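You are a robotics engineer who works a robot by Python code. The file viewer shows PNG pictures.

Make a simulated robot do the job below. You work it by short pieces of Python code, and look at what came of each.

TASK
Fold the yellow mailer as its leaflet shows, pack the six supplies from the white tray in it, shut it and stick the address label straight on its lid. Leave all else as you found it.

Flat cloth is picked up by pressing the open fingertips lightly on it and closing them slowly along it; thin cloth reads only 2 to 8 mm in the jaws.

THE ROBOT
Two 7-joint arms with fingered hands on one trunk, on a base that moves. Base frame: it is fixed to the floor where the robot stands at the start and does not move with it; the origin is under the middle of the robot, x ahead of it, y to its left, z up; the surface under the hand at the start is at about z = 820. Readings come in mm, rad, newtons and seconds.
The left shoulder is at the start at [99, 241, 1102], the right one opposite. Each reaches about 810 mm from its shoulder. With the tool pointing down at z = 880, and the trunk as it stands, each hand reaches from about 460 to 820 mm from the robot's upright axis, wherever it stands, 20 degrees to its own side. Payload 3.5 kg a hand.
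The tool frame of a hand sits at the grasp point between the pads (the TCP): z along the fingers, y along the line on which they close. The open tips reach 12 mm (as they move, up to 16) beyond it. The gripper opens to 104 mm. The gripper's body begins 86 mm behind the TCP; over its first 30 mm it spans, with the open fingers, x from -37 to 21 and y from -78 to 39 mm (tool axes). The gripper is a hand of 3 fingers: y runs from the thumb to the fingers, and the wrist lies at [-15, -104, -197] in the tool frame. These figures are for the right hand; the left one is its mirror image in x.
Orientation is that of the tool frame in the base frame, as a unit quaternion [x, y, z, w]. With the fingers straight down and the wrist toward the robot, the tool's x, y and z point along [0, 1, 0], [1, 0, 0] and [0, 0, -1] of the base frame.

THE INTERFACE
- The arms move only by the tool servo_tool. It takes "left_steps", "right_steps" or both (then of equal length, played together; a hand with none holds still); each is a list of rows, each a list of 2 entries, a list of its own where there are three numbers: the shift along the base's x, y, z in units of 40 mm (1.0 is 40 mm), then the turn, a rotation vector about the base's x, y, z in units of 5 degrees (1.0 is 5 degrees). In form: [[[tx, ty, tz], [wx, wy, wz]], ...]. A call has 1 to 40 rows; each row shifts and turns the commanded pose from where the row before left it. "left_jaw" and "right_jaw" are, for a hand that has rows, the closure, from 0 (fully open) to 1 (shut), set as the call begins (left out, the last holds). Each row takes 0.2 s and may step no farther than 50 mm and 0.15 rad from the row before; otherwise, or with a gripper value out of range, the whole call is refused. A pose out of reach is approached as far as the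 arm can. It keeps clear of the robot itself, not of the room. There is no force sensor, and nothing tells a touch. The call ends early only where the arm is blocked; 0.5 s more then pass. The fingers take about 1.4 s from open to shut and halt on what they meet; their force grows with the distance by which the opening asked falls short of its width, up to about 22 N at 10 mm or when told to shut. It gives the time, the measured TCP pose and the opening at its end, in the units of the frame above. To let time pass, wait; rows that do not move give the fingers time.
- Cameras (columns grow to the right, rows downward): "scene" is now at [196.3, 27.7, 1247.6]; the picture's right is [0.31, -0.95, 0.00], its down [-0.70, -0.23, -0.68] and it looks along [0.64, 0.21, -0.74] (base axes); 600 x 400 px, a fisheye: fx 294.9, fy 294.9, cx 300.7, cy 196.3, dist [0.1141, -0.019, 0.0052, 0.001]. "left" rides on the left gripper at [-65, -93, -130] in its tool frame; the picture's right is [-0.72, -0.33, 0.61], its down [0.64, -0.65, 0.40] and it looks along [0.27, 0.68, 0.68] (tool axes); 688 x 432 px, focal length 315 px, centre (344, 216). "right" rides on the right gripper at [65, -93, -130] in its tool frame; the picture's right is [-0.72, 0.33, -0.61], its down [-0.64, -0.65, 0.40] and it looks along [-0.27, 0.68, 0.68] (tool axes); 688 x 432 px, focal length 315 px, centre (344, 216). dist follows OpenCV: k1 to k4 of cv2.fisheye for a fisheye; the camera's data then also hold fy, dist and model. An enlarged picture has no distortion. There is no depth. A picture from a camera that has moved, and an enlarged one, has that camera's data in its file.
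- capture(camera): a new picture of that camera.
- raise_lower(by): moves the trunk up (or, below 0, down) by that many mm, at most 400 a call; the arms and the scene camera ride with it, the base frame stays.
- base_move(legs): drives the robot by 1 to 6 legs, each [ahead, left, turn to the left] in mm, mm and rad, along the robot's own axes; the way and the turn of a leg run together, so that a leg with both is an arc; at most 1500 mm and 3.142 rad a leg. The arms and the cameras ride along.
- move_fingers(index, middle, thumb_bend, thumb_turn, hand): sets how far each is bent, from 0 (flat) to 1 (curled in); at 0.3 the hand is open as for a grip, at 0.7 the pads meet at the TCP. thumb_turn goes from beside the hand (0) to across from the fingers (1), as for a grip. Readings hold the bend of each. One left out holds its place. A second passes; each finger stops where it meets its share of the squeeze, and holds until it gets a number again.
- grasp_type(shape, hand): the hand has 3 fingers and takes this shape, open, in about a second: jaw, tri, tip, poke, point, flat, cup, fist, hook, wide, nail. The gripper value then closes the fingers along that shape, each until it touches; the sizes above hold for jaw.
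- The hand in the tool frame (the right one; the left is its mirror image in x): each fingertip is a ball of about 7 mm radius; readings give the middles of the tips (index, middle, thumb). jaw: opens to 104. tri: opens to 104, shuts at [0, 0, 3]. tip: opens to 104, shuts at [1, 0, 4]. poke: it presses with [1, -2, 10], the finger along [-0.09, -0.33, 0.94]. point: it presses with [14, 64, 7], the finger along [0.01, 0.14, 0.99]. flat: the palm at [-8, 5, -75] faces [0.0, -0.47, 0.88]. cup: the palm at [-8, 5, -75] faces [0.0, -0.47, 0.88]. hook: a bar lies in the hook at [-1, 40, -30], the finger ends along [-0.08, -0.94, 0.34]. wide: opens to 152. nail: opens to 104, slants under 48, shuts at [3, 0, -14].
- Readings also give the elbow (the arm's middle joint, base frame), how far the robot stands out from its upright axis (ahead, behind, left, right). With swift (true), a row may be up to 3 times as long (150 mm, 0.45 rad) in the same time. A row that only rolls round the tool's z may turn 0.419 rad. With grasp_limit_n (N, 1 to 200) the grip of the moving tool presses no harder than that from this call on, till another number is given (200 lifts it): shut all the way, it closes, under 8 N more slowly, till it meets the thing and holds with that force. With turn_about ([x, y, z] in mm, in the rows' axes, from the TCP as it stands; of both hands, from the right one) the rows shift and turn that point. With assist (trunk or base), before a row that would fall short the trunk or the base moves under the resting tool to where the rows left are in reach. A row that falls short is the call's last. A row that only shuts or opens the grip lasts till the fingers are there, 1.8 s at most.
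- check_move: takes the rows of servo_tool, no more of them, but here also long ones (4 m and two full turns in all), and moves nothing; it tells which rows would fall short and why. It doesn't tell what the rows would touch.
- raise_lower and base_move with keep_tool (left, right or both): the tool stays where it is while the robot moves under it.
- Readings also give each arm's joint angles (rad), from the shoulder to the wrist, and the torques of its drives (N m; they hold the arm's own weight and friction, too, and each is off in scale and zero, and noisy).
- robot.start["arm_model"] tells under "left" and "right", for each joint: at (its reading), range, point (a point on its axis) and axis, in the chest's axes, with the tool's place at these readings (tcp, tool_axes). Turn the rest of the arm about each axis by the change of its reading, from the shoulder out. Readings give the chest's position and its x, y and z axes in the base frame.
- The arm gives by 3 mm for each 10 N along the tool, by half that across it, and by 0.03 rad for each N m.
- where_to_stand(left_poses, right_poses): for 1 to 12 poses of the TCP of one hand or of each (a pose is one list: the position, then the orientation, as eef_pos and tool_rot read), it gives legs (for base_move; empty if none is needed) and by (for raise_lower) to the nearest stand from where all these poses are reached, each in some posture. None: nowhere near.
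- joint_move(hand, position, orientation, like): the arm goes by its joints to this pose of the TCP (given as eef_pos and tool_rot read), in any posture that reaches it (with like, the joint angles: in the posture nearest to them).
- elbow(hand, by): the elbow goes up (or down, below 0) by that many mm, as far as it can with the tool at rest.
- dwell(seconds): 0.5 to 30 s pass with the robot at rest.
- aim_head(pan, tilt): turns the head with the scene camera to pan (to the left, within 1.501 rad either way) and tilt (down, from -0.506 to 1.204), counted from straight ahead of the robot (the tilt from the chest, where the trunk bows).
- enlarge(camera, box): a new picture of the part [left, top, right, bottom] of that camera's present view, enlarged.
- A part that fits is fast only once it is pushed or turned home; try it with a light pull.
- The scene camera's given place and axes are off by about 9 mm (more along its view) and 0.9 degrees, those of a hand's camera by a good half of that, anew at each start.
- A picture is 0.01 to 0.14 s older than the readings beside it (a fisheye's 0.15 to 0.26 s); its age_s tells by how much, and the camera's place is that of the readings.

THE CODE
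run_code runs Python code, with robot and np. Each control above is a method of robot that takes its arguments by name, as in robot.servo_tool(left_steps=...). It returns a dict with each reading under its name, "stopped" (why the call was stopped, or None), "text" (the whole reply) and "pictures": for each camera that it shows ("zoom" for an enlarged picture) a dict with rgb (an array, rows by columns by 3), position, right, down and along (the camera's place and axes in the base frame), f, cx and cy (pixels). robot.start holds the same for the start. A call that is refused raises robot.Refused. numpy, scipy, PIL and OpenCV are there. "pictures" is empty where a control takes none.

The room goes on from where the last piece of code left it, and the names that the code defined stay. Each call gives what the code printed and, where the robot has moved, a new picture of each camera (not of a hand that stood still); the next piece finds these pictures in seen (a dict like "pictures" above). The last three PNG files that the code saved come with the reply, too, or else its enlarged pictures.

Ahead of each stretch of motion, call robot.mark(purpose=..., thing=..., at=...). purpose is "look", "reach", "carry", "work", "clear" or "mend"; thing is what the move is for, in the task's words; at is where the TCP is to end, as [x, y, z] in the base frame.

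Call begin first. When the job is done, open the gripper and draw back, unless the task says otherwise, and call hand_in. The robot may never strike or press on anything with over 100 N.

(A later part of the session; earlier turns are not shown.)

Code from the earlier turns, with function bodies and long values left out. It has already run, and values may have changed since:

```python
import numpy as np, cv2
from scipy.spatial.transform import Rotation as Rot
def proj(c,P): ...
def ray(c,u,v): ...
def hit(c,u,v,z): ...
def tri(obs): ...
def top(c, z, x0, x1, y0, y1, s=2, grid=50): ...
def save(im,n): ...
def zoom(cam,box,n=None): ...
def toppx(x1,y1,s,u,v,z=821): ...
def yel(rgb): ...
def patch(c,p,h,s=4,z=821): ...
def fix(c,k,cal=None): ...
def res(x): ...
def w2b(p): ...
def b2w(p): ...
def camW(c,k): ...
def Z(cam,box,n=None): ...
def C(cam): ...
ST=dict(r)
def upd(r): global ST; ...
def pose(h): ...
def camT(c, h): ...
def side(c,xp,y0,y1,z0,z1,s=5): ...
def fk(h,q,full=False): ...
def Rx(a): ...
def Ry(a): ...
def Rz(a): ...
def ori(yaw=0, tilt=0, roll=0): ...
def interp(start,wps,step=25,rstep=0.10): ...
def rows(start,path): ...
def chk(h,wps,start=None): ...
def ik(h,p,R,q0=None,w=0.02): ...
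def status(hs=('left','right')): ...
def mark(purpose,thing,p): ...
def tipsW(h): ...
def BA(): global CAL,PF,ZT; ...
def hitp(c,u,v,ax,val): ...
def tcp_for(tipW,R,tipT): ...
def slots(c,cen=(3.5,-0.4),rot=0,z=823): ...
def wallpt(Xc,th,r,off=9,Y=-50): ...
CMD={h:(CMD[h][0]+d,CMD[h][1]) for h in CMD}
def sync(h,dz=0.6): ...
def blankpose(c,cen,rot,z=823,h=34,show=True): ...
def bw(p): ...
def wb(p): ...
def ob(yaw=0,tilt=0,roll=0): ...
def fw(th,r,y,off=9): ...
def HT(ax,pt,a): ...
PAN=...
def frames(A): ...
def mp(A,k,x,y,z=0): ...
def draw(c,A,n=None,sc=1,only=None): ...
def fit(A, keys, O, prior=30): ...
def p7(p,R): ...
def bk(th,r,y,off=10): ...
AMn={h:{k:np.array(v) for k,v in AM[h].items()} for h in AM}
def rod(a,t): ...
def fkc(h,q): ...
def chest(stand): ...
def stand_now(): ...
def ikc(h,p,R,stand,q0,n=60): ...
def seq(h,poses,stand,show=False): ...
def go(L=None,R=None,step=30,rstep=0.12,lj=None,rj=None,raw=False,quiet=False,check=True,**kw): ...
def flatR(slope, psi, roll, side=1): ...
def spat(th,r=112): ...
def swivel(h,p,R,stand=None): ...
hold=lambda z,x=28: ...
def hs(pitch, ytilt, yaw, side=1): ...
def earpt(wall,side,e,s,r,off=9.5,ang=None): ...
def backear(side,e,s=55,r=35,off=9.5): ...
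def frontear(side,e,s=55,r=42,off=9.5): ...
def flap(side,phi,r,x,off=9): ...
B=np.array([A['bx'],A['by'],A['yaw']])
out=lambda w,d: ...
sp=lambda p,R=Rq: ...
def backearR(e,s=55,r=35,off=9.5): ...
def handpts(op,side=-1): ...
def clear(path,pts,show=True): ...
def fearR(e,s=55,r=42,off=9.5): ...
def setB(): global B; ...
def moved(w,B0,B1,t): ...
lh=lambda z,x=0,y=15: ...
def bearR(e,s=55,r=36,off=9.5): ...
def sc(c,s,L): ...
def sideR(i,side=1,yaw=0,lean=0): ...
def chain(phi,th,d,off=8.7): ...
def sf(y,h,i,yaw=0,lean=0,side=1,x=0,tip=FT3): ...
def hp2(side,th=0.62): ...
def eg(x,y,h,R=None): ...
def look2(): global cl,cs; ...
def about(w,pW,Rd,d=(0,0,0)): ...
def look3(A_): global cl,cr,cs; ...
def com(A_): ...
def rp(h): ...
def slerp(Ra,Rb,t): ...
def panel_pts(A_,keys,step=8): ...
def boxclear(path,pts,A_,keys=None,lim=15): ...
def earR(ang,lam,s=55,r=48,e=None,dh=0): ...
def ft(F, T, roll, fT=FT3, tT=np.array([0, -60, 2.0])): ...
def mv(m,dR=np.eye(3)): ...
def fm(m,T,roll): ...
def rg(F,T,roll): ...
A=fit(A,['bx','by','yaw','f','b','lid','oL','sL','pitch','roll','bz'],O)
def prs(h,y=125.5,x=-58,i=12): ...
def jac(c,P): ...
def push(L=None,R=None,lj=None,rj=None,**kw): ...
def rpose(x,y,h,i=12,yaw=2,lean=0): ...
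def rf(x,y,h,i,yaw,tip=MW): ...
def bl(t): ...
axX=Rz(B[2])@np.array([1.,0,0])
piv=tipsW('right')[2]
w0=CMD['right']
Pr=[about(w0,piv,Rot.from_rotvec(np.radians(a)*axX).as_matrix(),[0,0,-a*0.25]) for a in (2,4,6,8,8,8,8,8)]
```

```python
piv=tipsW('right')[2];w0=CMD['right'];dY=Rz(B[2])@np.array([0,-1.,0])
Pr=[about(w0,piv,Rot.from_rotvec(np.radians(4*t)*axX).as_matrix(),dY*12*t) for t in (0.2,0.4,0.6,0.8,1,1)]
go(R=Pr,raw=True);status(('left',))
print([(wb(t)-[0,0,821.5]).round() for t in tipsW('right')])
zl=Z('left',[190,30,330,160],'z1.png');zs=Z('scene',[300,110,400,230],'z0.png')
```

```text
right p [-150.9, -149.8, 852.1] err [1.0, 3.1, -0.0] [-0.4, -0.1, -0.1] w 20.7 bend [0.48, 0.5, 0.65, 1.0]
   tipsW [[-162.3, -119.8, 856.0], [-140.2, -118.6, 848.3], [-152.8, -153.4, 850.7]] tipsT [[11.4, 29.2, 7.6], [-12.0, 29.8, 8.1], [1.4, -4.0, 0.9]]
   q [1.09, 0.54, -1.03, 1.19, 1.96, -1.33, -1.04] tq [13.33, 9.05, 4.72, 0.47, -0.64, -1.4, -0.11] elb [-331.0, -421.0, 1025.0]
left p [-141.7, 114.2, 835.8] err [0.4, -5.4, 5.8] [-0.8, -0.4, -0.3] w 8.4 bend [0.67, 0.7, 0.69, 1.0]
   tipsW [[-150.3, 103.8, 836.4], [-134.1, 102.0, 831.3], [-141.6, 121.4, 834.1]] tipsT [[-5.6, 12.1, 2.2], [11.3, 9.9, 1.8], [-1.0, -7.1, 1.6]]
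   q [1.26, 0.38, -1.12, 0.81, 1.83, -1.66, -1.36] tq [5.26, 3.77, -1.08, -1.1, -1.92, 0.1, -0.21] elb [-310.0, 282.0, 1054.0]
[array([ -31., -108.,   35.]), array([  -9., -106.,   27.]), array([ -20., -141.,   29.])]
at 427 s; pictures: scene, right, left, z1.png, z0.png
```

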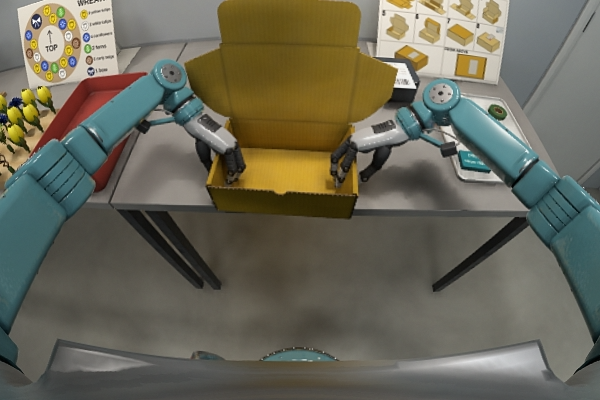

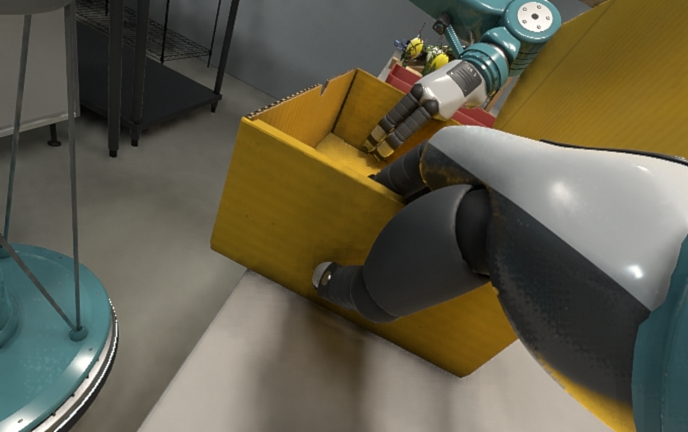

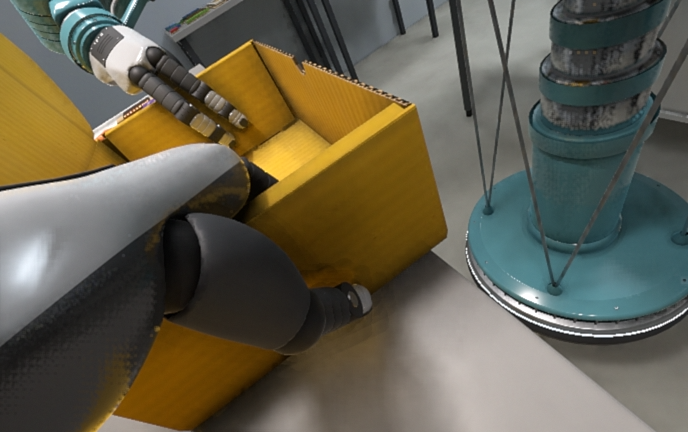

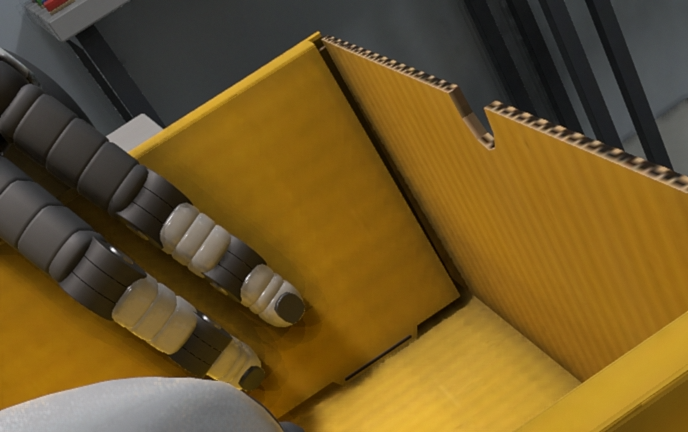

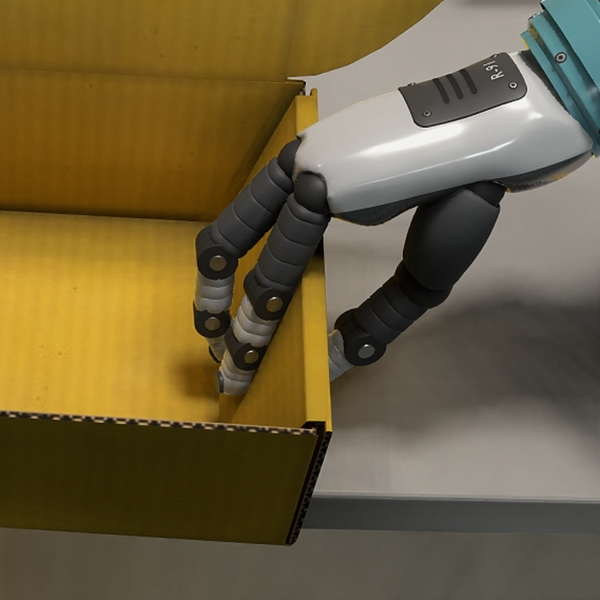

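```python
Rq=Rz(B[2])@Ry(12)@Rz(-B[2])@sideR(-2,-1)
wq=(bw([-20,-126,821.5+19.5]),Rq)
for t in ([6,29,4],[-11,29,4],[0,-12,2]): print((wb(wq[0]+Rq@t)-[0,0,821.5]).round())
mark('mend','right inner wall of the mailer: grip it lower',wq[0])
p,R=CMD['right']
path=interp(CMD['right'],[(p-dY*10+[0,0,0],R),wq],6,0.06)
go(R=path,raw=True,rj=0.68,quiet=True)
go(R=[wq]*8,raw=True,rj=1.0,grasp_limit_n=200);status(('left',))
print([(wb(t)-[0,0,821.5]).round() for t in tipsW('right')])
zl=Z('left',[190,30,330,160],'z1.png');zs=Z('scene',[300,110,400,230],'z0.png')
```

```text
[-27. -97.  16.]
[-10. -97.  12.]
[ -20. -138.   18.]
right p [-149.8, -143.1, 838.1] err [1.9, -5.1, -2.9] [-0.1, 0.0, 0.0] w 25.3 bend [0.6, 0.59, 0.65, 1.0]
   tipsW [[-154.1, -122.1, 836.3], [-139.2, -120.9, 831.9], [-150.3, -151.8, 838.2]] tipsT [[4.7, 20.9, 2.1], [-10.8, 22.7, 3.2], [0.1, -8.7, 0.2]]
   q [1.21, 0.53, -1.2, 1.35, 1.7, -1.26, -0.8] tq [14.26, -0.85, 6.2, 3.15, 1.15, 0.95, 0.08] elb [-316.0, -416.0, 1047.0]
left p [-141.5, 116.0, 836.0] err [0.6, -3.6, 6.0] [-0.5, -0.5, -0.3] w 8.4 bend [0.67, 0.7, 0.69, 1.0]
   tipsW [[-150.1, 105.6, 836.5], [-133.9, 103.8, 831.4], [-141.4, 123.2, 834.3]] tipsT [[-5.6, 12.1, 2.2], [11.3, 9.9, 1.8], [-1.0, -7.1, 1.6]]
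   q [1.26, 0.38, -1.12, 0.82, 1.83, -1.66, -1.36] tq [5.14, 2.02, -0.55, 0.24, -1.36, 0.48, -0.17] elb [-305.0, 284.0, 1058.0]
[array([ -23., -110.,   15.]), array([  -8., -108.,   10.]), array([ -18., -140.,   17.])]
at 433 s; pictures: scene, right, z1.png, z0.png
```

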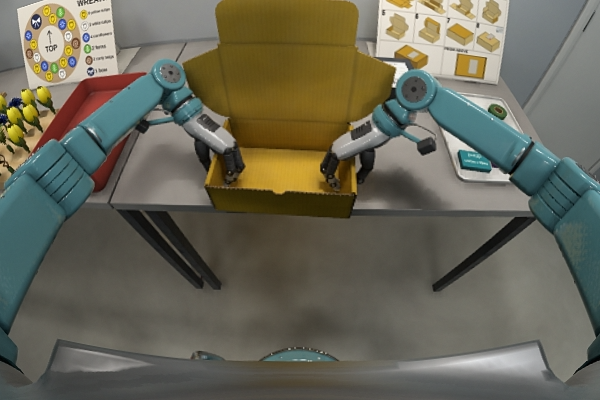

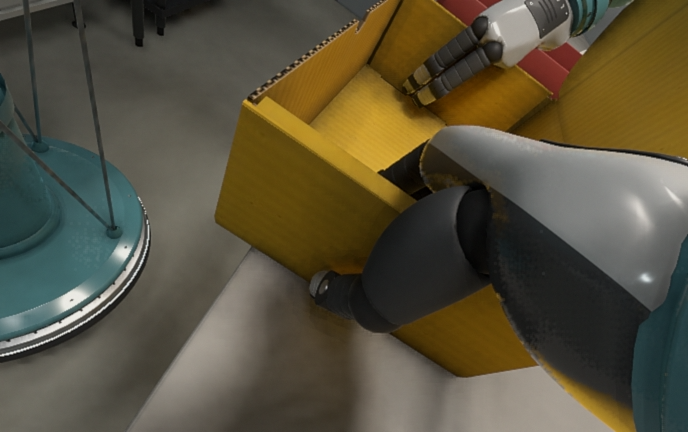

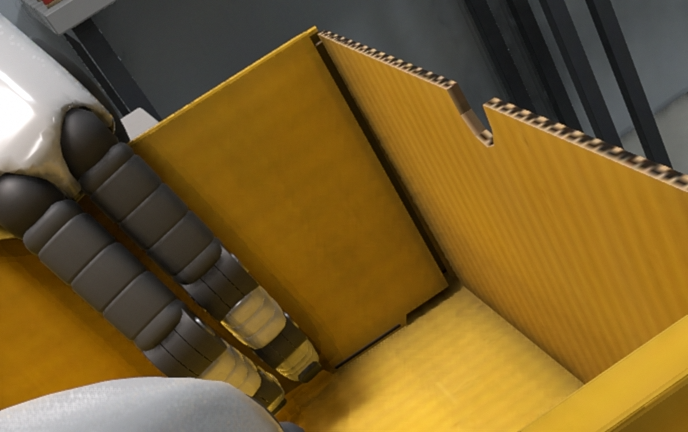

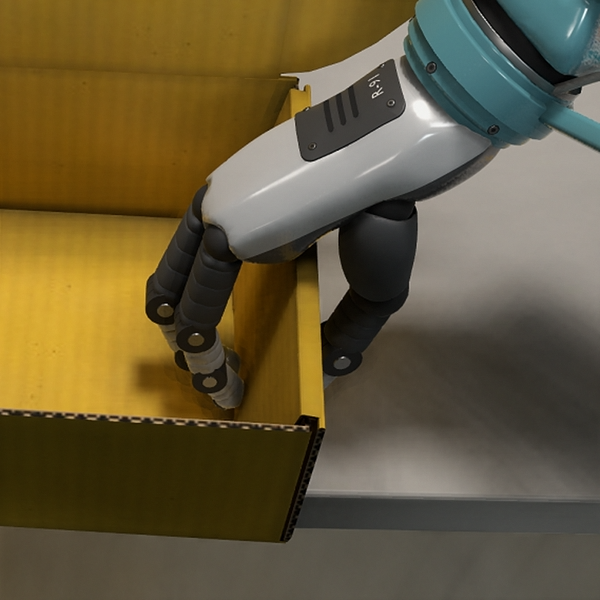

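```python
p,R=CMD['right']
go(R=[(p+dY*d+[0,0,z],R) for d,z in ((3,1),(6,2),(9,2.5),(12,3),(14,3),(14,3),(14,3),(14,3))],raw=True);status(('left',))
print([(wb(t)-[0,0,821.5]).round() for t in tipsW('right')])
zl=Z('left',[190,30,330,160],'z1.png');zs=Z('scene',[300,110,400,230],'z0.png')
```

```text
right p [-152.2, -151.4, 844.1] err [0.2, 0.6, 0.1] [0.3, -0.1, 0.0] w 17.0 bend [0.62, 0.61, 0.76, 1.0]
   tipsW [[-158.8, -132.6, 842.0], [-140.8, -133.4, 837.9], [-152.5, -151.4, 844.3]] tipsT [[6.8, 18.6, 3.0], [-11.7, 18.6, 3.3], [0.3, 0.0, -0.1]]
   q [1.2, 0.56, -1.19, 1.38, 1.71, -1.27, -0.8] tq [13.8, 4.22, 5.68, 1.38, -0.01, -0.85, -0.01] elb [-322.0, -422.0, 1051.0]
left p [-141.5, 116.5, 836.1] err [0.6, -3.1, 6.1] [-0.6, -0.3, -0.3] w 8.4 bend [0.67, 0.7, 0.69, 1.0]
   tipsW [[-150.0, 106.0, 836.7], [-133.9, 104.2, 831.5], [-141.3, 123.6, 834.4]] tipsT [[-5.6, 12.1, 2.2], [11.3, 9.9, 1.8], [-1.0, -7.1, 1.6]]
   q [1.26, 0.38, -1.12, 0.82, 1.83, -1.66, -1.36] tq [4.9, 2.04, -0.93, -0.01, -1.52, 0.49, -0.13] elb [-309.0, 282.0, 1052.0]
[array([ -27., -121.,   21.]), array([  -9., -121.,   16.]), array([ -20., -139.,   23.])]
at 435 s; pictures: scene, right, z1.png, z0.png
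```

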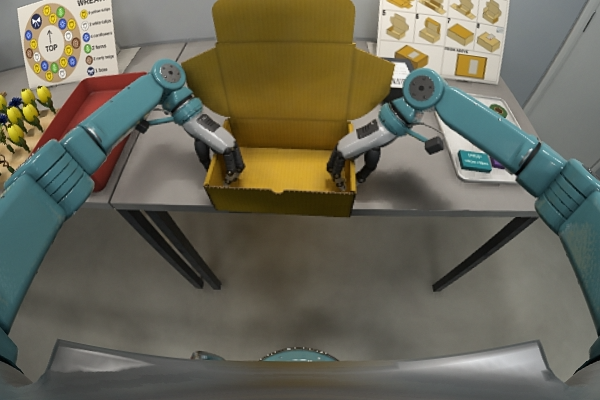

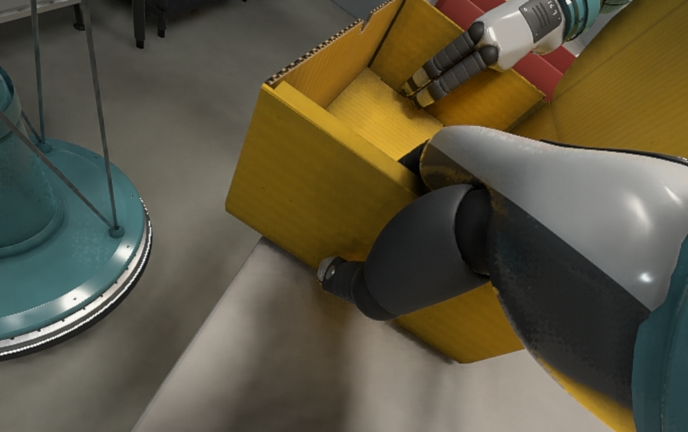

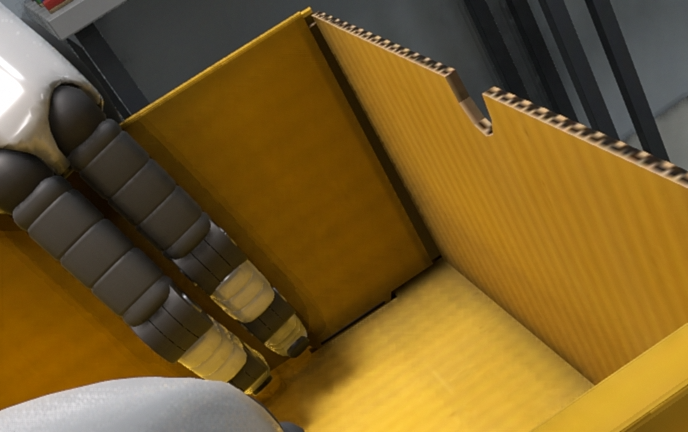

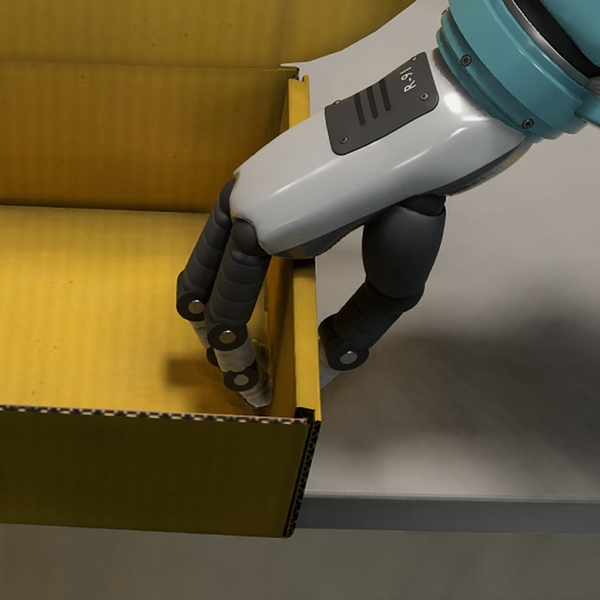

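```python
p,R=CMD['right']
go(R=[(p-dY*d+[0,0,-z],R) for d,z in ((1.5,2.5),(3,5),(4,7.5),(4,9))],raw=True)
print([(wb(t)-[0,0,821.5]).round() for t in tipsW('right')])
zl=Z('left',[240,100,300,145],'z1.png');zs=Z('scene',[325,160,365,205],'z0.png');zr=Z('right',[245,70,315,125],'z2.png')
```

```text
right p [-152.0, -148.6, 835.9] err [0.3, -0.6, 0.9] [0.2, -0.1, 0.0] w 16.8 bend [0.63, 0.62, 0.75, 1.0]
   tipsW [[-158.5, -130.4, 833.6], [-140.3, -132.0, 829.8], [-152.9, -150.1, 835.3]] tipsT [[6.7, 18.1, 3.2], [-12.0, 17.2, 3.2], [0.7, -1.5, 0.8]]
   q [1.19, 0.55, -1.19, 1.36, 1.7, -1.26, -0.82] tq [11.58, 1.45, 4.49, 1.25, -0.18, 0.19, -0.1] elb [-319.0, -422.0, 1045.0]
[array([ -27., -119.,   12.]), array([  -9., -120.,    8.]), array([ -21., -138.,   14.])]
at 436 s; pictures: scene, right, z1.png, z0.png, z2.png
```

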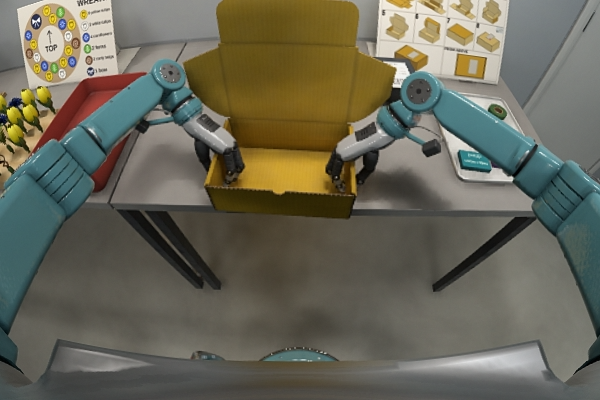

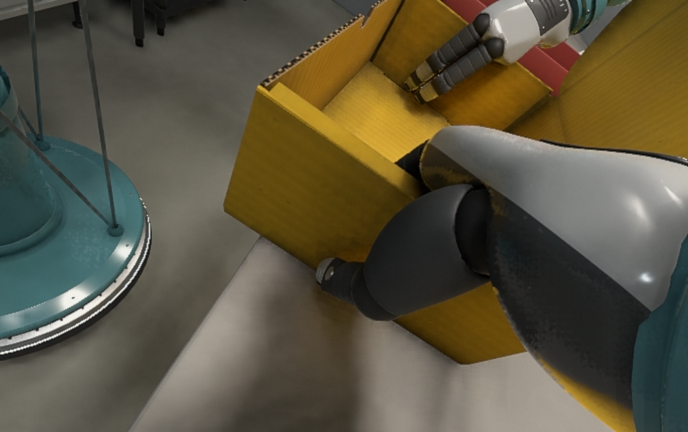

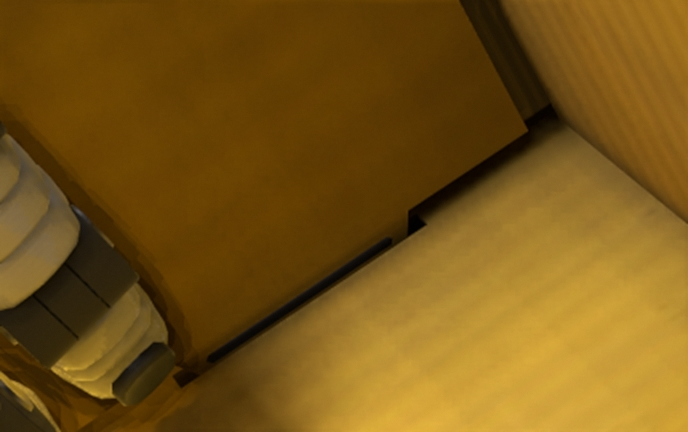

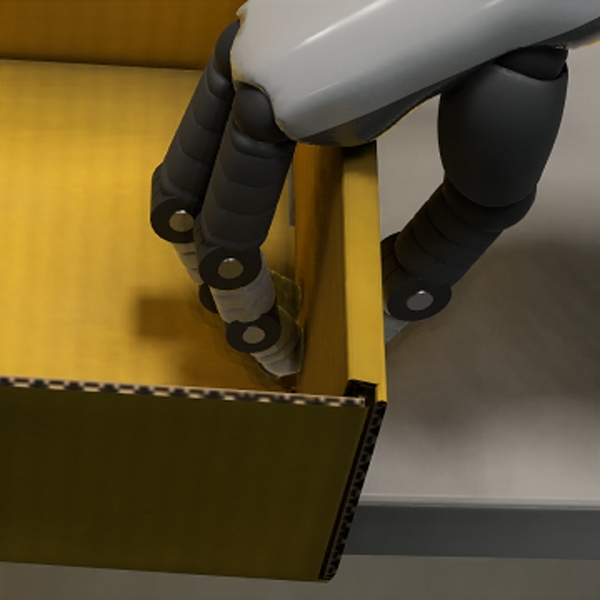

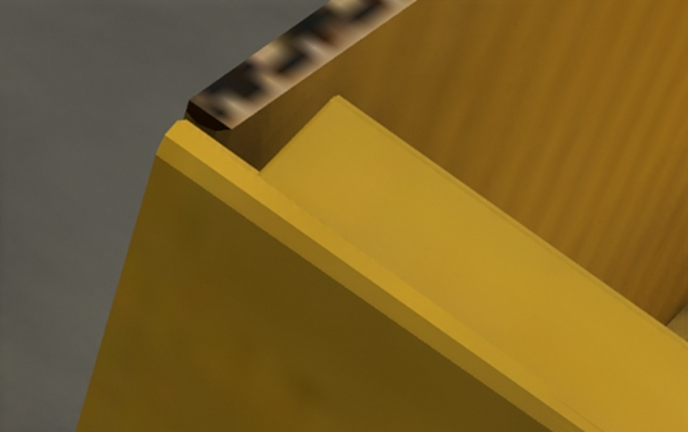

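```python
for k in ('b','lid','tuck','wL','wR'): print(k,PAN[k])
print([j['range'] for j in robot.start['arm_model']['right']['joints']] if 'joints' in robot.start['arm_model']['right'] else robot.start['arm_model']['right'].keys())
print(stand_now())
```

```text
b ('base', (0, -1, 0), (84, 0, 0), [(84, -128), (167, -128), (167, 128), (84, 128)])
lid ('b', (0, -1, 0), (167, 0, 0), [(167, -119.5), (331, -119.5), (331, 119.5), (167, 119.5)])
tuck ('lid', (0, -1, 0), (331, 0, 0), [(331, -115), (390, -115), (404, -108), (409, -95), (409, 95), (404, 108), (390, 115), (331, 115)])
wL ('lid', (1, 0, 0), (0, 119.5, 0), [(170, 119.5), (173, 135), (185, 153), (205, 172), (240, 193), (300, 193), (324, 119.5)])
wR ('lid', (-1, 0, 0), (0, -119.5, 0), [(170, -119.5), (173, -135), (185, -153), (205, -172), (240, -193), (300, -193), (324, -119.5)])
dict_keys(['at', 'range', 'point', 'axis', 'slides', 'tcp', 'tool_axes'])
(np.float64(-644.2522841019952), np.float64(-50.70935164403969), np.float64(0.9390575118188423), 1177.2)
at 436 s; pictures: none, as the robot has not moved
```

```python
print(AMn['right']['range'].round(2).tolist())
def wingpose(A_,side,gam,u=122,s=52,off=0,flip=False):
    k='wL' if side==1 else 'wR';T=frames(A_)[k];Rm=T[:3,:3];g=np.radians(gam)
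    d=Rm@np.array([np.cos(g),side*np.sin(g),0]);y=Rm[:,2]*(-1 if flip else 1);z=-d
    return ((T@[167+u,side*(119.5+s),0,1])[:3]+d*off,np.stack([np.cross(y,z),y,z],1))
A.update(sR=70,iR=110,oR=90)
st=stand_now()
for bx in (-70,-20):
  for g0,g1,g2 in [(0,0,0),(20,10,0),(40,20,0),(45,45,10),(60,45,0),(60,30,-10)]:
    A0=dict(A,bx=bx,by=-15,yaw=0,b=87,lid=-4)
    P=[wingpose(dict(A0,wR=95*t),-1,g0+(g1-g0)*t) for t in np.linspace(0,1,5)]+[wingpose(dict(A0,wR=95,lid=-4+64*t),-1,g1+(g2-g1)*t) for t in np.linspace(0,1,5)[1:]]
    pre=interp(CMD['right'],[(CMD['right'][0]+[0,-80,150],CMD['right'][1]),P[0]],80,0.4)
    print(bx,(g0,g1,g2),np.round(seq('right',pre+P,st)[len(pre):],2))
```

```text
[[-1.15, 2.97], [-0.4, 2.57], [-2.57, 2.57], [0.03, 2.51], [-2.86, 2.86], [-2.01, 2.01], [-3.0, 3.0]]
-70 (0, 0, 0) [-1.59 -1.32 -0.97 -0.41  0.23  0.77  0.74  0.46  0.36]
-70 (20, 10, 0) [-1.5  -1.03 -0.46  0.18  0.63  0.87  0.67  0.44  0.36]
-70 (40, 20, 0) [-1.44 -0.95 -0.08  0.59  0.76  0.9   0.6   0.41  0.36]
-70 (45, 45, 10) [-1.43 -0.57  0.47  0.87  0.86  0.6   0.42  0.33  0.35]
-70 (60, 45, 0) [-1.42 -0.47  0.52  0.89  0.86  0.63  0.46  0.37  0.36]
-70 (60, 30, -10) [-1.42 -0.51  0.46  0.76  0.86  0.82  0.6   0.46  0.41]
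-20 (0, 0, 0) [-2.08 -1.81 -1.38 -0.91 -0.47 -0.82 -3.2  -4.85 -7.23]
-20 (20, 10, 0) [-1.97 -1.49 -0.99 -0.49 -0.15  0.81  0.91  0.65  0.55]
-20 (40, 20, 0) [-1.92 -1.2  -0.56 -0.09  0.61  0.88  0.84  0.63  0.55]
-20 (45, 45, 10) [-1.91 -1.08 -0.23  0.78  0.87  0.84  0.64  0.53  0.53]
-20 (60, 45, 0) [-1.93 -0.95 -0.09 -1.51 -3.06 -4.41 -4.95 -6.03 -7.26]
-20 (60, 30, -10) [-1.93 -0.99 -0.23  0.67  0.75  0.91  0.84  0.68  0.61]
at 436 s; pictures: none, as the robot has not moved
```

```python
b0=np.array([-126.3,-15.5,821.5]);b1=np.array([-70,-18,821.5])
wl=(CMD['left'][0]+[0,-2,6.5],CMD['left'][1]);wr=(CMD['right'][0]+[0,0,1],CMD['right'][1])
ts=[0,0.1,0.3,0.5,0.7,0.9,1]
Lp=[about(wl,b0,Rz(2.5*t),(b1-b0)*t) for t in ts];Rp=[about(wr,b0,Rz(2.5*t),(b1-b0)*t) for t in ts]
mark('carry','mailer: slide it back onto the table',Rp[-1][0])
go(L=Lp,R=Rp,raw=True)
A.update(bx=-70,by=-18,yaw=0,sR=70,iR=110,oR=90);setB()
look3(A)
```

```text
Traceback (most recent call last):
  File "code234", line 6, in <module>
    go(L=Lp,R=Rp,raw=True)
    ~~^^^^^^^^^^^^^^^^^^^^
  File "code48", line 11, in go
    if 'fall short' in t: raise RuntimeError('not run: '+t)
                          ^^^^^^^^^^^^^^^^^^^^^^^^^^^^^^^^^
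RuntimeError: not run: left hand would fall short: row 5, 6, 7 (row 5: the arm is stretched; short by 3.0 mm and 0.0 rad; the last pose is in reach with the trunk moved by -150.0 mm; with assist the robot looks for a place from which the rows are in reach)
left fingertips at the last pose, as now bent (base frame): [[514.0, 459.0, 835.0], [529.0, 453.0, 830.0], [528.0, 473.0, 833.0]]
right fingertips at the last pose, as now bent (base frame): [[436.0, 234.0, 833.0], [451.0, 228.0, 830.0], [434.0, 214.0, 836.0]]
at 436 s; pictures: scene
```

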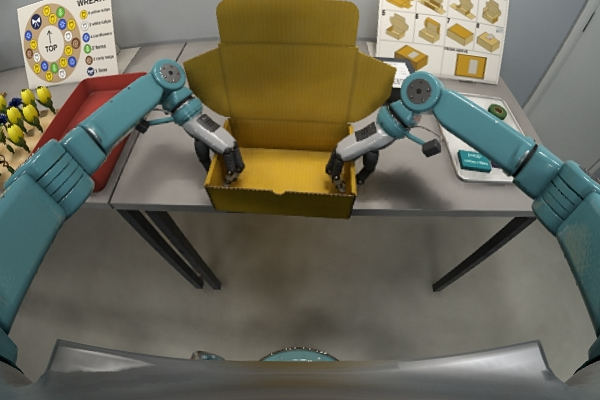

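```python
print({k:ST[k] for k in ST if 'stand' in k or 'robot' in k or 'chest' in k})
A.update(bx=-126.3,by=-15.5,yaw=-2.5);setB()
mark('carry','mailer: slide it back onto the table',wr[0]+[70,1,0])
go(L=[wl],R=[wr],raw=True,quiet=True)
s0=stand_now()
r=upd(robot.base_move(legs=[[70,0,0]]));print(r['stopped'],r['text'].split('time_s')[0]);sync('left') if False else None
for h in CMD: CMD[h]=pose(h)
s1=stand_now();print(s0,s1);status()
A.update(bx=-126.3+s1[0]-s0[0],by=-15.5+s1[1]-s0[1]);setB()
look3(A)
```

```text
{'robot x, y, heading': [-49.5, 502.2, -0.335], 'stands out': [656.0, 240.0, 401.0, 450.0], 'chest position': [4.8, 483.0, 1177.2], 'chest axes': [[0.9332, -0.3261, -0.1506], [0.33, 0.944, 0.0004], [0.1421, -0.0501, 0.9886]]}
None 
(np.float64(-644.1928148591306), np.float64(-50.58104182698294), np.float64(0.9390575118188423), 1176.1) (np.float64(-571.5019207022261), np.float64(-51.30485580149465), np.float64(0.8817617323057599), 1176.3)
left p [-74.5, 117.6, 837.9] err [0.0, 0.0, 0.0] [0.0, 0.0, 0.0] w 8.0 bend [0.67, 0.7, 0.69, 1.0]
   tipsW [[-83.0, 107.1, 838.4], [-66.8, 105.4, 833.2], [-74.4, 124.8, 836.3]] tipsT [[-5.6, 12.1, 2.2], [11.3, 9.9, 1.8], [-1.0, -7.1, 1.6]]
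   q [1.25, 0.39, -1.12, 0.83, 1.83, -1.66, -1.34] tq [8.53, 1.46, 3.27, 2.16, -0.14, -0.19, 0.1] elb [-239.0, 287.0, 1054.0]
right p [-83.2, -147.4, 836.6] err [0.0, 0.0, 0.0] [0.0, 0.0, 0.0] w 12.8 bend [0.63, 0.63, 0.73, 1.0]
   tipsW [[-89.3, -129.9, 834.3], [-72.6, -131.3, 831.2], [-83.4, -148.9, 835.7]] tipsT [[6.2, 17.3, 3.2], [-10.8, 16.6, 2.8], [0.0, -1.5, 1.0]]
   q [1.2, 0.55, -1.19, 1.36, 1.7, -1.26, -0.81] tq [11.27, 3.0, 3.47, 1.88, -0.1, -0.37, 0.0] elb [-252.0, -416.0, 1046.0]
at 438 s; pictures: scene, right, left, d0.png, d1.png, d2.png
```

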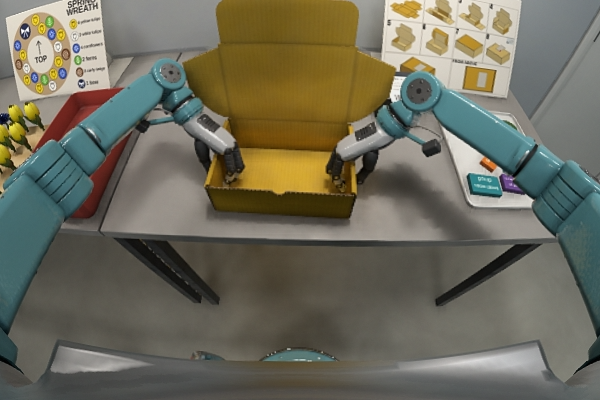

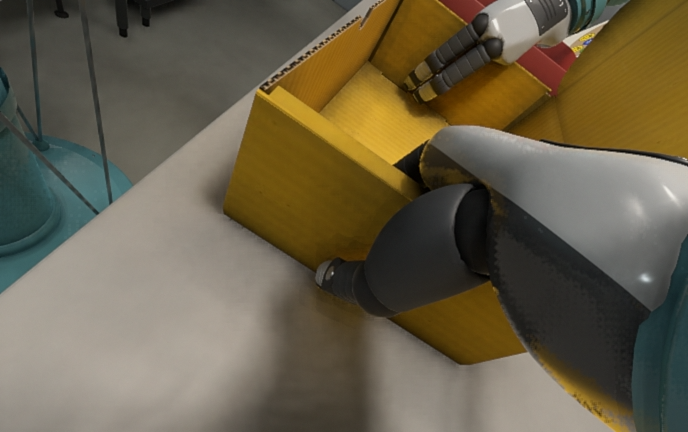

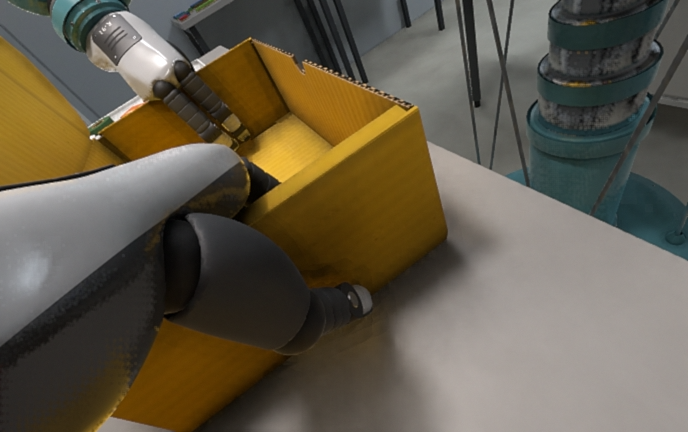

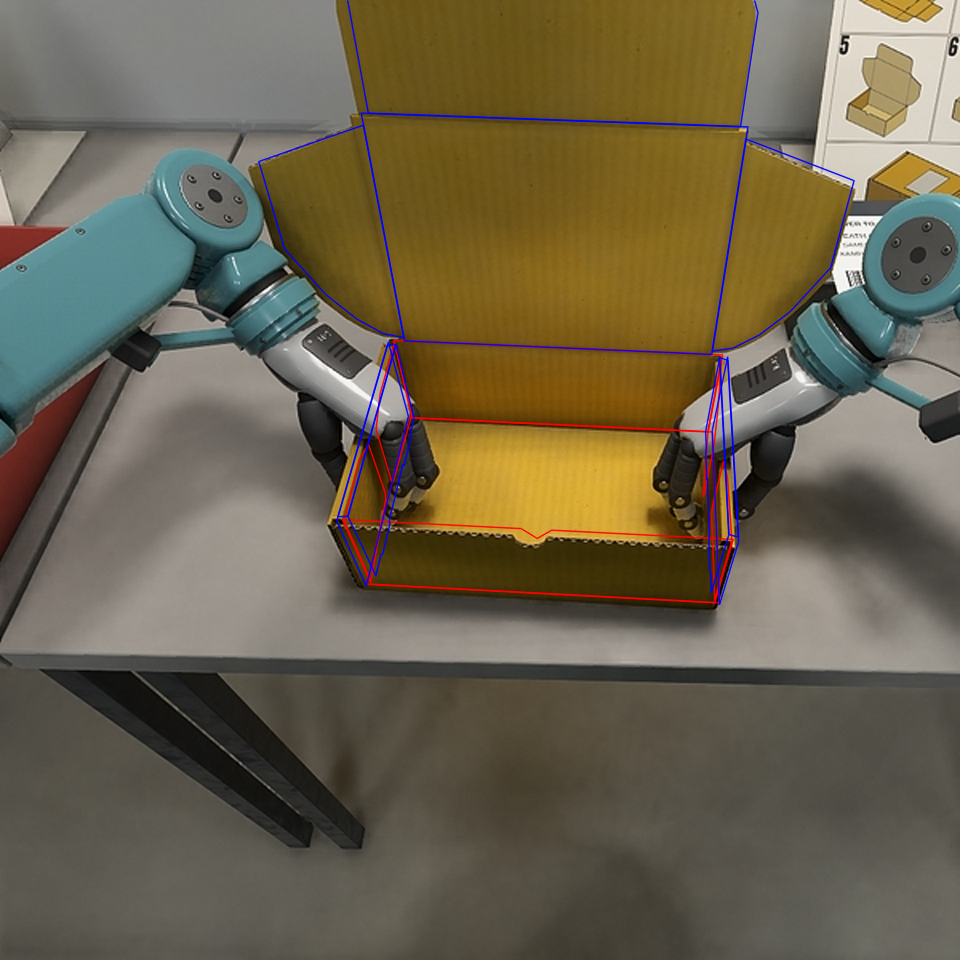

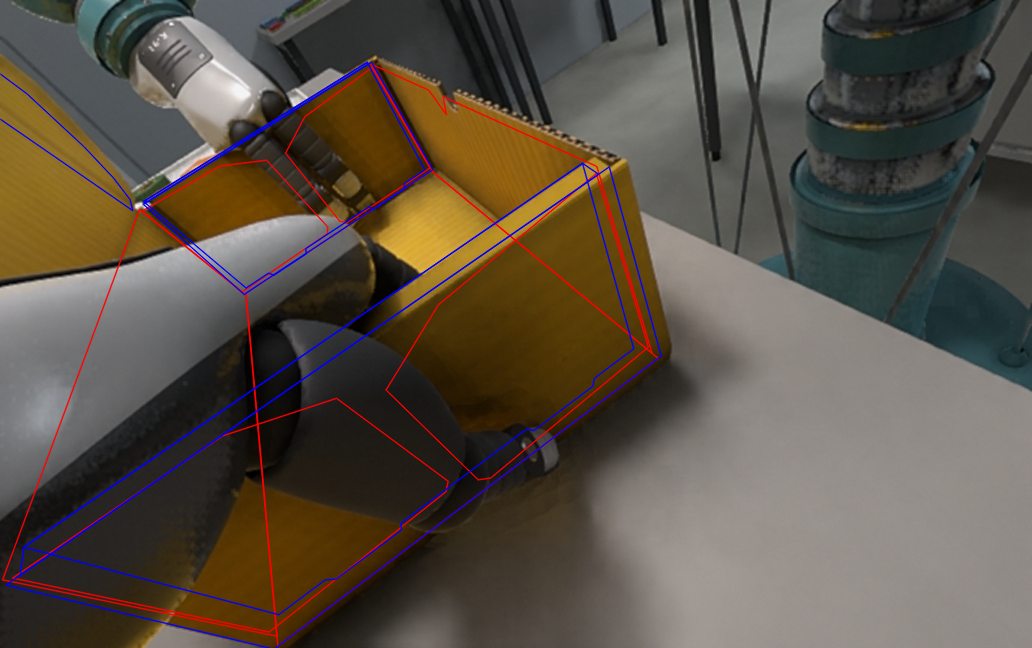

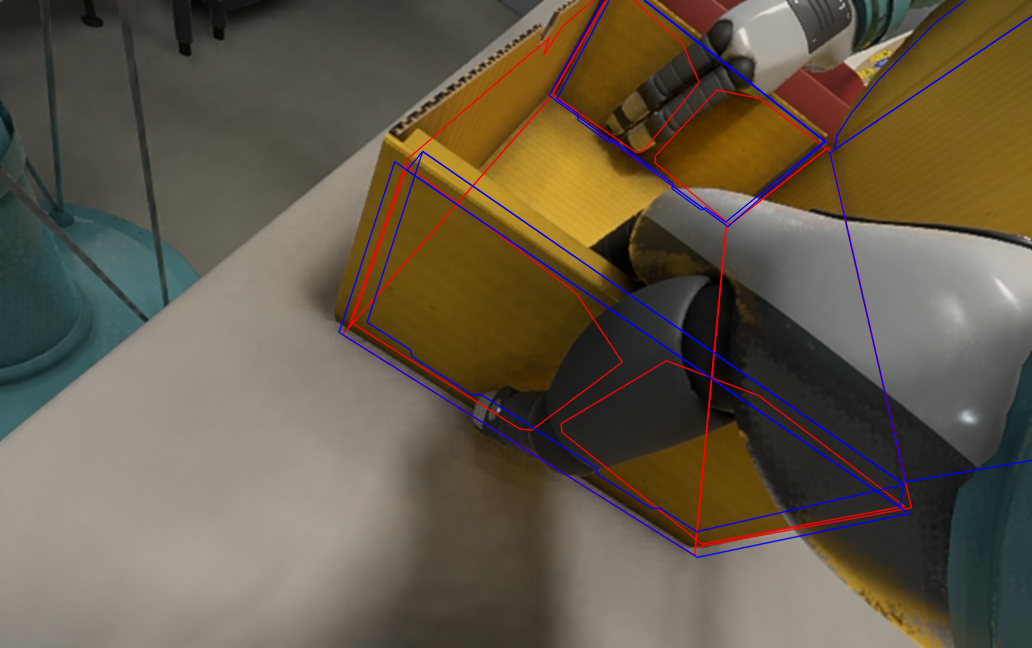

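```python
A.update(bx=-58.7,by=-12.4,yaw=-2.4);setB()
TPL=np.array([2.5,1.3,3.7])
def prl(h,y=-125.5,x=-59,i=10,lean=4): return sf(y,h,i,yaw=2,lean=lean,side=1,x=x,tip=TPL)
p,R=CMD['left']
up=(bw([-30,122,821.5+112]),slerp(R,prl(120)[1],0.55))
mark('clear','left side wall of the mailer',up[0])
go(L=[CMD['left']]+interp(CMD['left'],[(p+[0,0,12],R,12),(*up,26)],26,0.1),raw=True,lj=0.62,quiet=True)
mark('reach','right side wall of the mailer: its spine',prl(104)[0])
go(L=[prl(128,40,x=-50),prl(122,-95),(*prl(106),14)],step=30,lj=1.0,grasp_limit_n=200)
print([(wb(t)-[0,0,821.5]).round(1) for t in tipsW('left')])
cl=C('left');draw(cl,A,'d1.png',sc=1.4);cr=Z('right',[200,20,420,200]);draw(cr,A,'d2.png',sc=1.3)
```

```text
left p [-125.0, -132.2, 929.3] err [0.7, 1.1, -1.4] [0.2, 0.3, -0.1] w 0.0 bend [0.71, 0.72, 0.7, 1.0]
   tipsW [[-131.0, -137.2, 926.5], [-114.5, -134.4, 926.5], [-124.2, -129.1, 927.2]] tipsT [[-6.2, 4.5, 3.2], [10.3, 1.4, 3.8], [0.6, -3.5, 1.6]]
   q [1.23, 0.27, -1.17, 1.68, 1.35, -1.07, -0.41] tq [8.29, -0.89, 7.68, 3.36, 0.2, 0.73, 0.07] elb [-235.0, 251.0, 1040.0]
[array([ -67. , -127.7,  105. ]), array([ -50.6, -124.2,  105. ]), array([ -60.5, -119.3,  105.7])]
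at 443 s; pictures: scene, left, d1.png, d2.png
```

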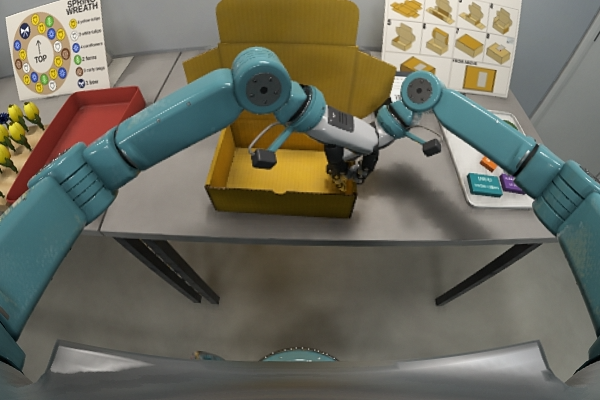

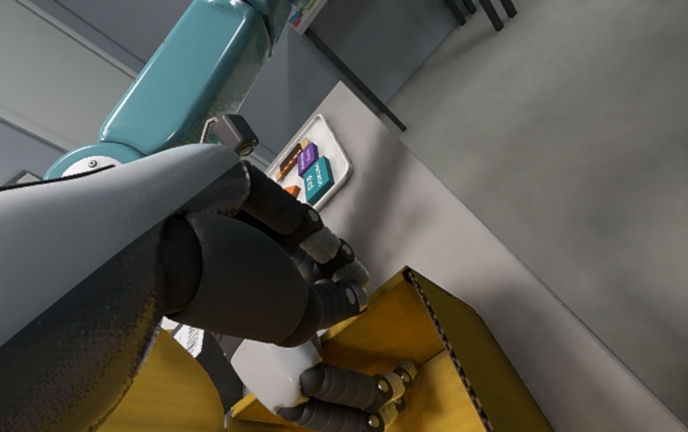

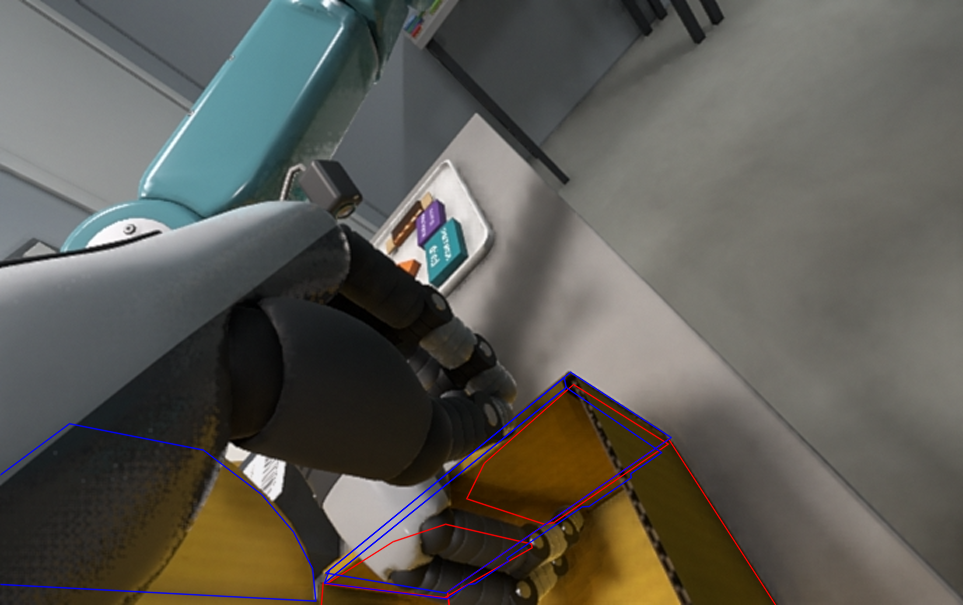

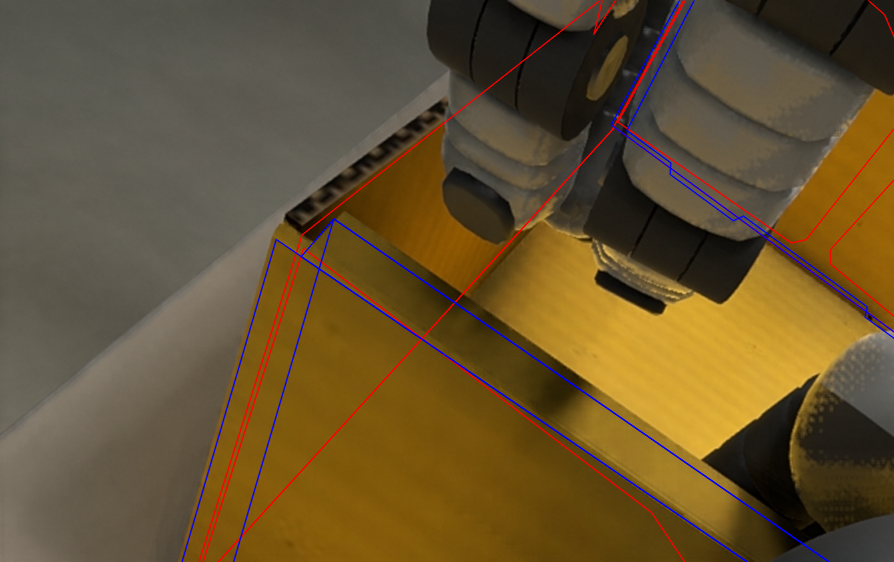

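```python
mark('work','right side wall of the mailer: press the tabs into their slots',prl(92)[0])
r=push(L=[prl(h) for h in (99,93,88,84,81)])
print([(wb(t)-[0,0,821.5]).round(1) for t in tipsW('left')])
zl0=Z('left',[390,330,460,385],'z0.png')
r=push(L=[prl(h) for h in (81,81,78,75,72,69,69)],R=[CMD['right']]*7,rj=0.72)
print([(wb(t)-[0,0,821.5]).round(1) for t in tipsW('left')])
zl=Z('left',[390,330,460,385],'z1.png');zr=Z('right',[245,65,315,120],'z2.png')
```

```text
left p [-125.7, -133.2, 914.8] err [-0.1, 0.2, 9.1] [-0.9, 0.0, -0.2] w 0.0 bend [0.7, 0.73, 0.71, 1.0]
   tipsW [[-127.4, -139.0, 910.8], [-114.2, -131.2, 913.0], [-125.2, -131.9, 912.8]] tipsT [[-1.9, 5.0, 4.9], [11.3, -2.5, 2.2], [0.3, -1.6, 1.8]]
   q [1.19, 0.27, -1.18, 1.67, 1.34, -1.03, -0.44] tq [4.35, 2.21, -0.44, -1.72, -1.11, -1.07, -0.31] elb [-240.0, 250.0, 1032.0]
[array([ -63.3, -129.3,   89.3]), array([ -50.5, -121.1,   91.5]), array([ -61.5, -122.2,   91.3])]
left p [-125.3, -136.9, 914.2] err [0.4, -3.6, 20.5] [-1.7, -0.1, -0.3] w 0.0 bend [0.71, 0.73, 0.72, 1.0]
   tipsW [[-131.7, -142.1, 910.7], [-114.3, -134.4, 913.0], [-124.3, -136.8, 913.0]] tipsT [[-6.6, 4.5, 4.0], [10.8, -3.0, 1.4], [0.9, -0.4, 1.2]]
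   q [1.18, 0.27, -1.17, 1.66, 1.34, -1.01, -0.45] tq [-1.1, 3.84, -12.29, -4.46, -1.54, -3.62, -0.49] elb [-243.0, 250.0, 1032.0]
right p [-83.4, -147.3, 839.5] err [-0.3, 0.1, 2.9] [0.0, -0.2, -0.0] w 43.7 bend [0.53, 0.51, 0.53, 1.0]
   tipsW [[-89.4, -118.2, 836.4], [-72.0, -116.1, 832.5], [-85.3, -176.5, 837.5]] tipsT [[6.4, 28.9, 3.7], [-11.3, 31.8, 3.9], [0.2, -29.2, 2.9]]
   q [1.2, 0.55, -1.19, 1.37, 1.7, -1.26, -0.81] tq [12.2, 1.78, 4.67, 2.32, 0.43, 0.05, 0.04] elb [-252.0, -420.0, 1045.0]
[array([ -67.5, -132.6,   89.2]), array([ -50.5, -124.2,   91.5]), array([ -60.3, -127. ,   91.5])]
at 447 s; pictures: scene, right, left, z0.png, z1.png, z2.png
```

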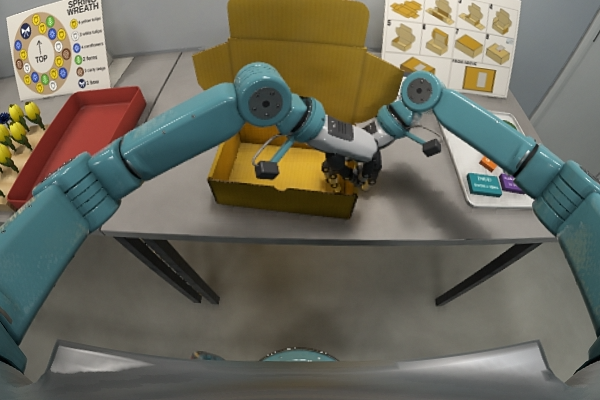

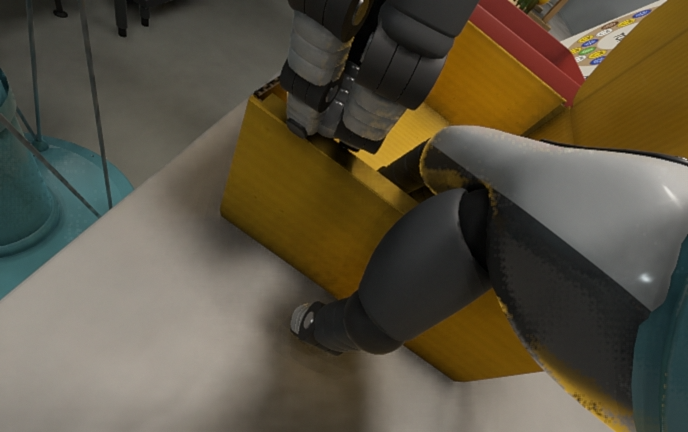

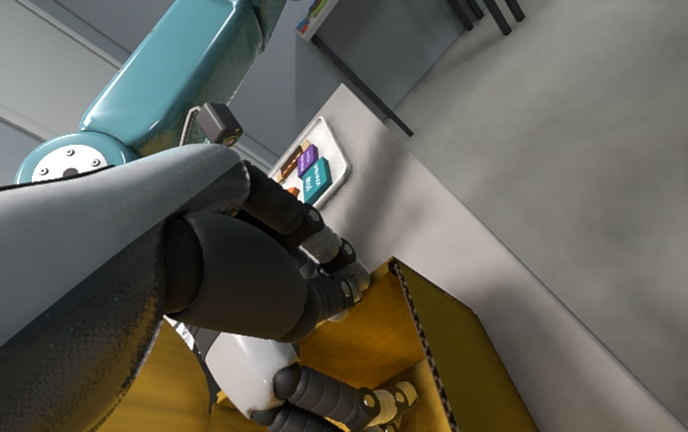

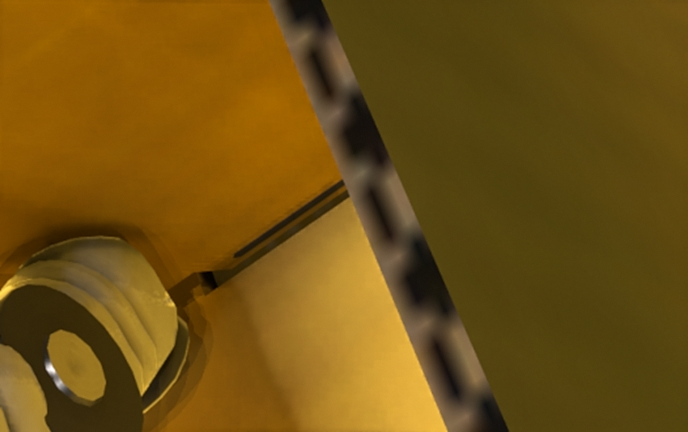

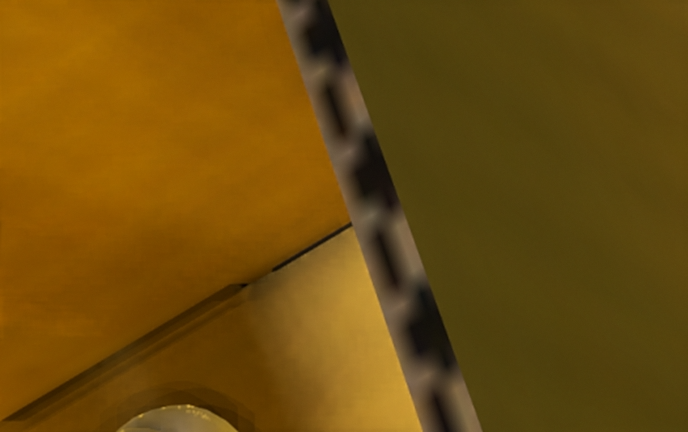

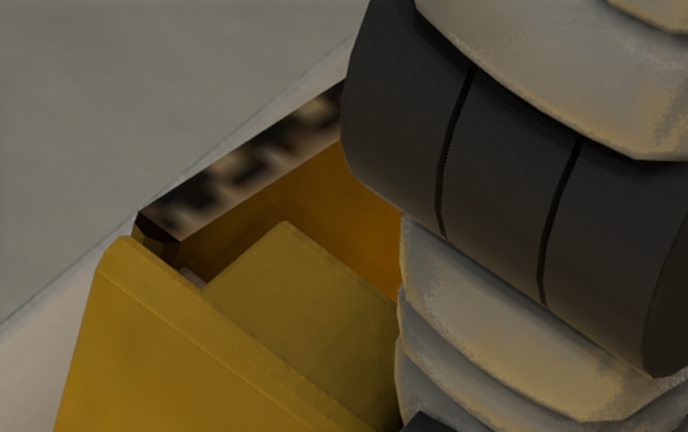

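```python
r=push(L=[prl(h,y) for h,y in ((73,-124),(78,-122.5),(83,-122),(87,-122),(90,-122.5),(93,-123.5),(97,-124),(103,-124))])
zl=Z('left',[380,330,450,385],'z1.png');zr=Z('right',[240,65,310,120],'z2.png');zs=Z('scene',[110,60,430,290],'z0.png')
```

```text
left p [-125.2, -131.1, 926.2] err [0.4, 0.8, -1.5] [-0.0, -0.0, -0.1] w 0.0 bend [0.7, 0.72, 0.73, 1.0]
   tipsW [[-131.3, -136.3, 922.7], [-114.9, -130.5, 924.5], [-124.8, -133.4, 926.9]] tipsT [[-6.3, 4.7, 3.9], [10.1, -1.0, 2.3], [0.5, 2.4, -0.3]]
   q [1.22, 0.27, -1.17, 1.69, 1.34, -1.06, -0.41] tq [8.71, -1.29, 7.6, 3.51, 0.22, 0.6, 0.14] elb [-236.0, 253.0, 1039.0]
at 449 s; pictures: scene, left, z1.png, z2.png, z0.png
```

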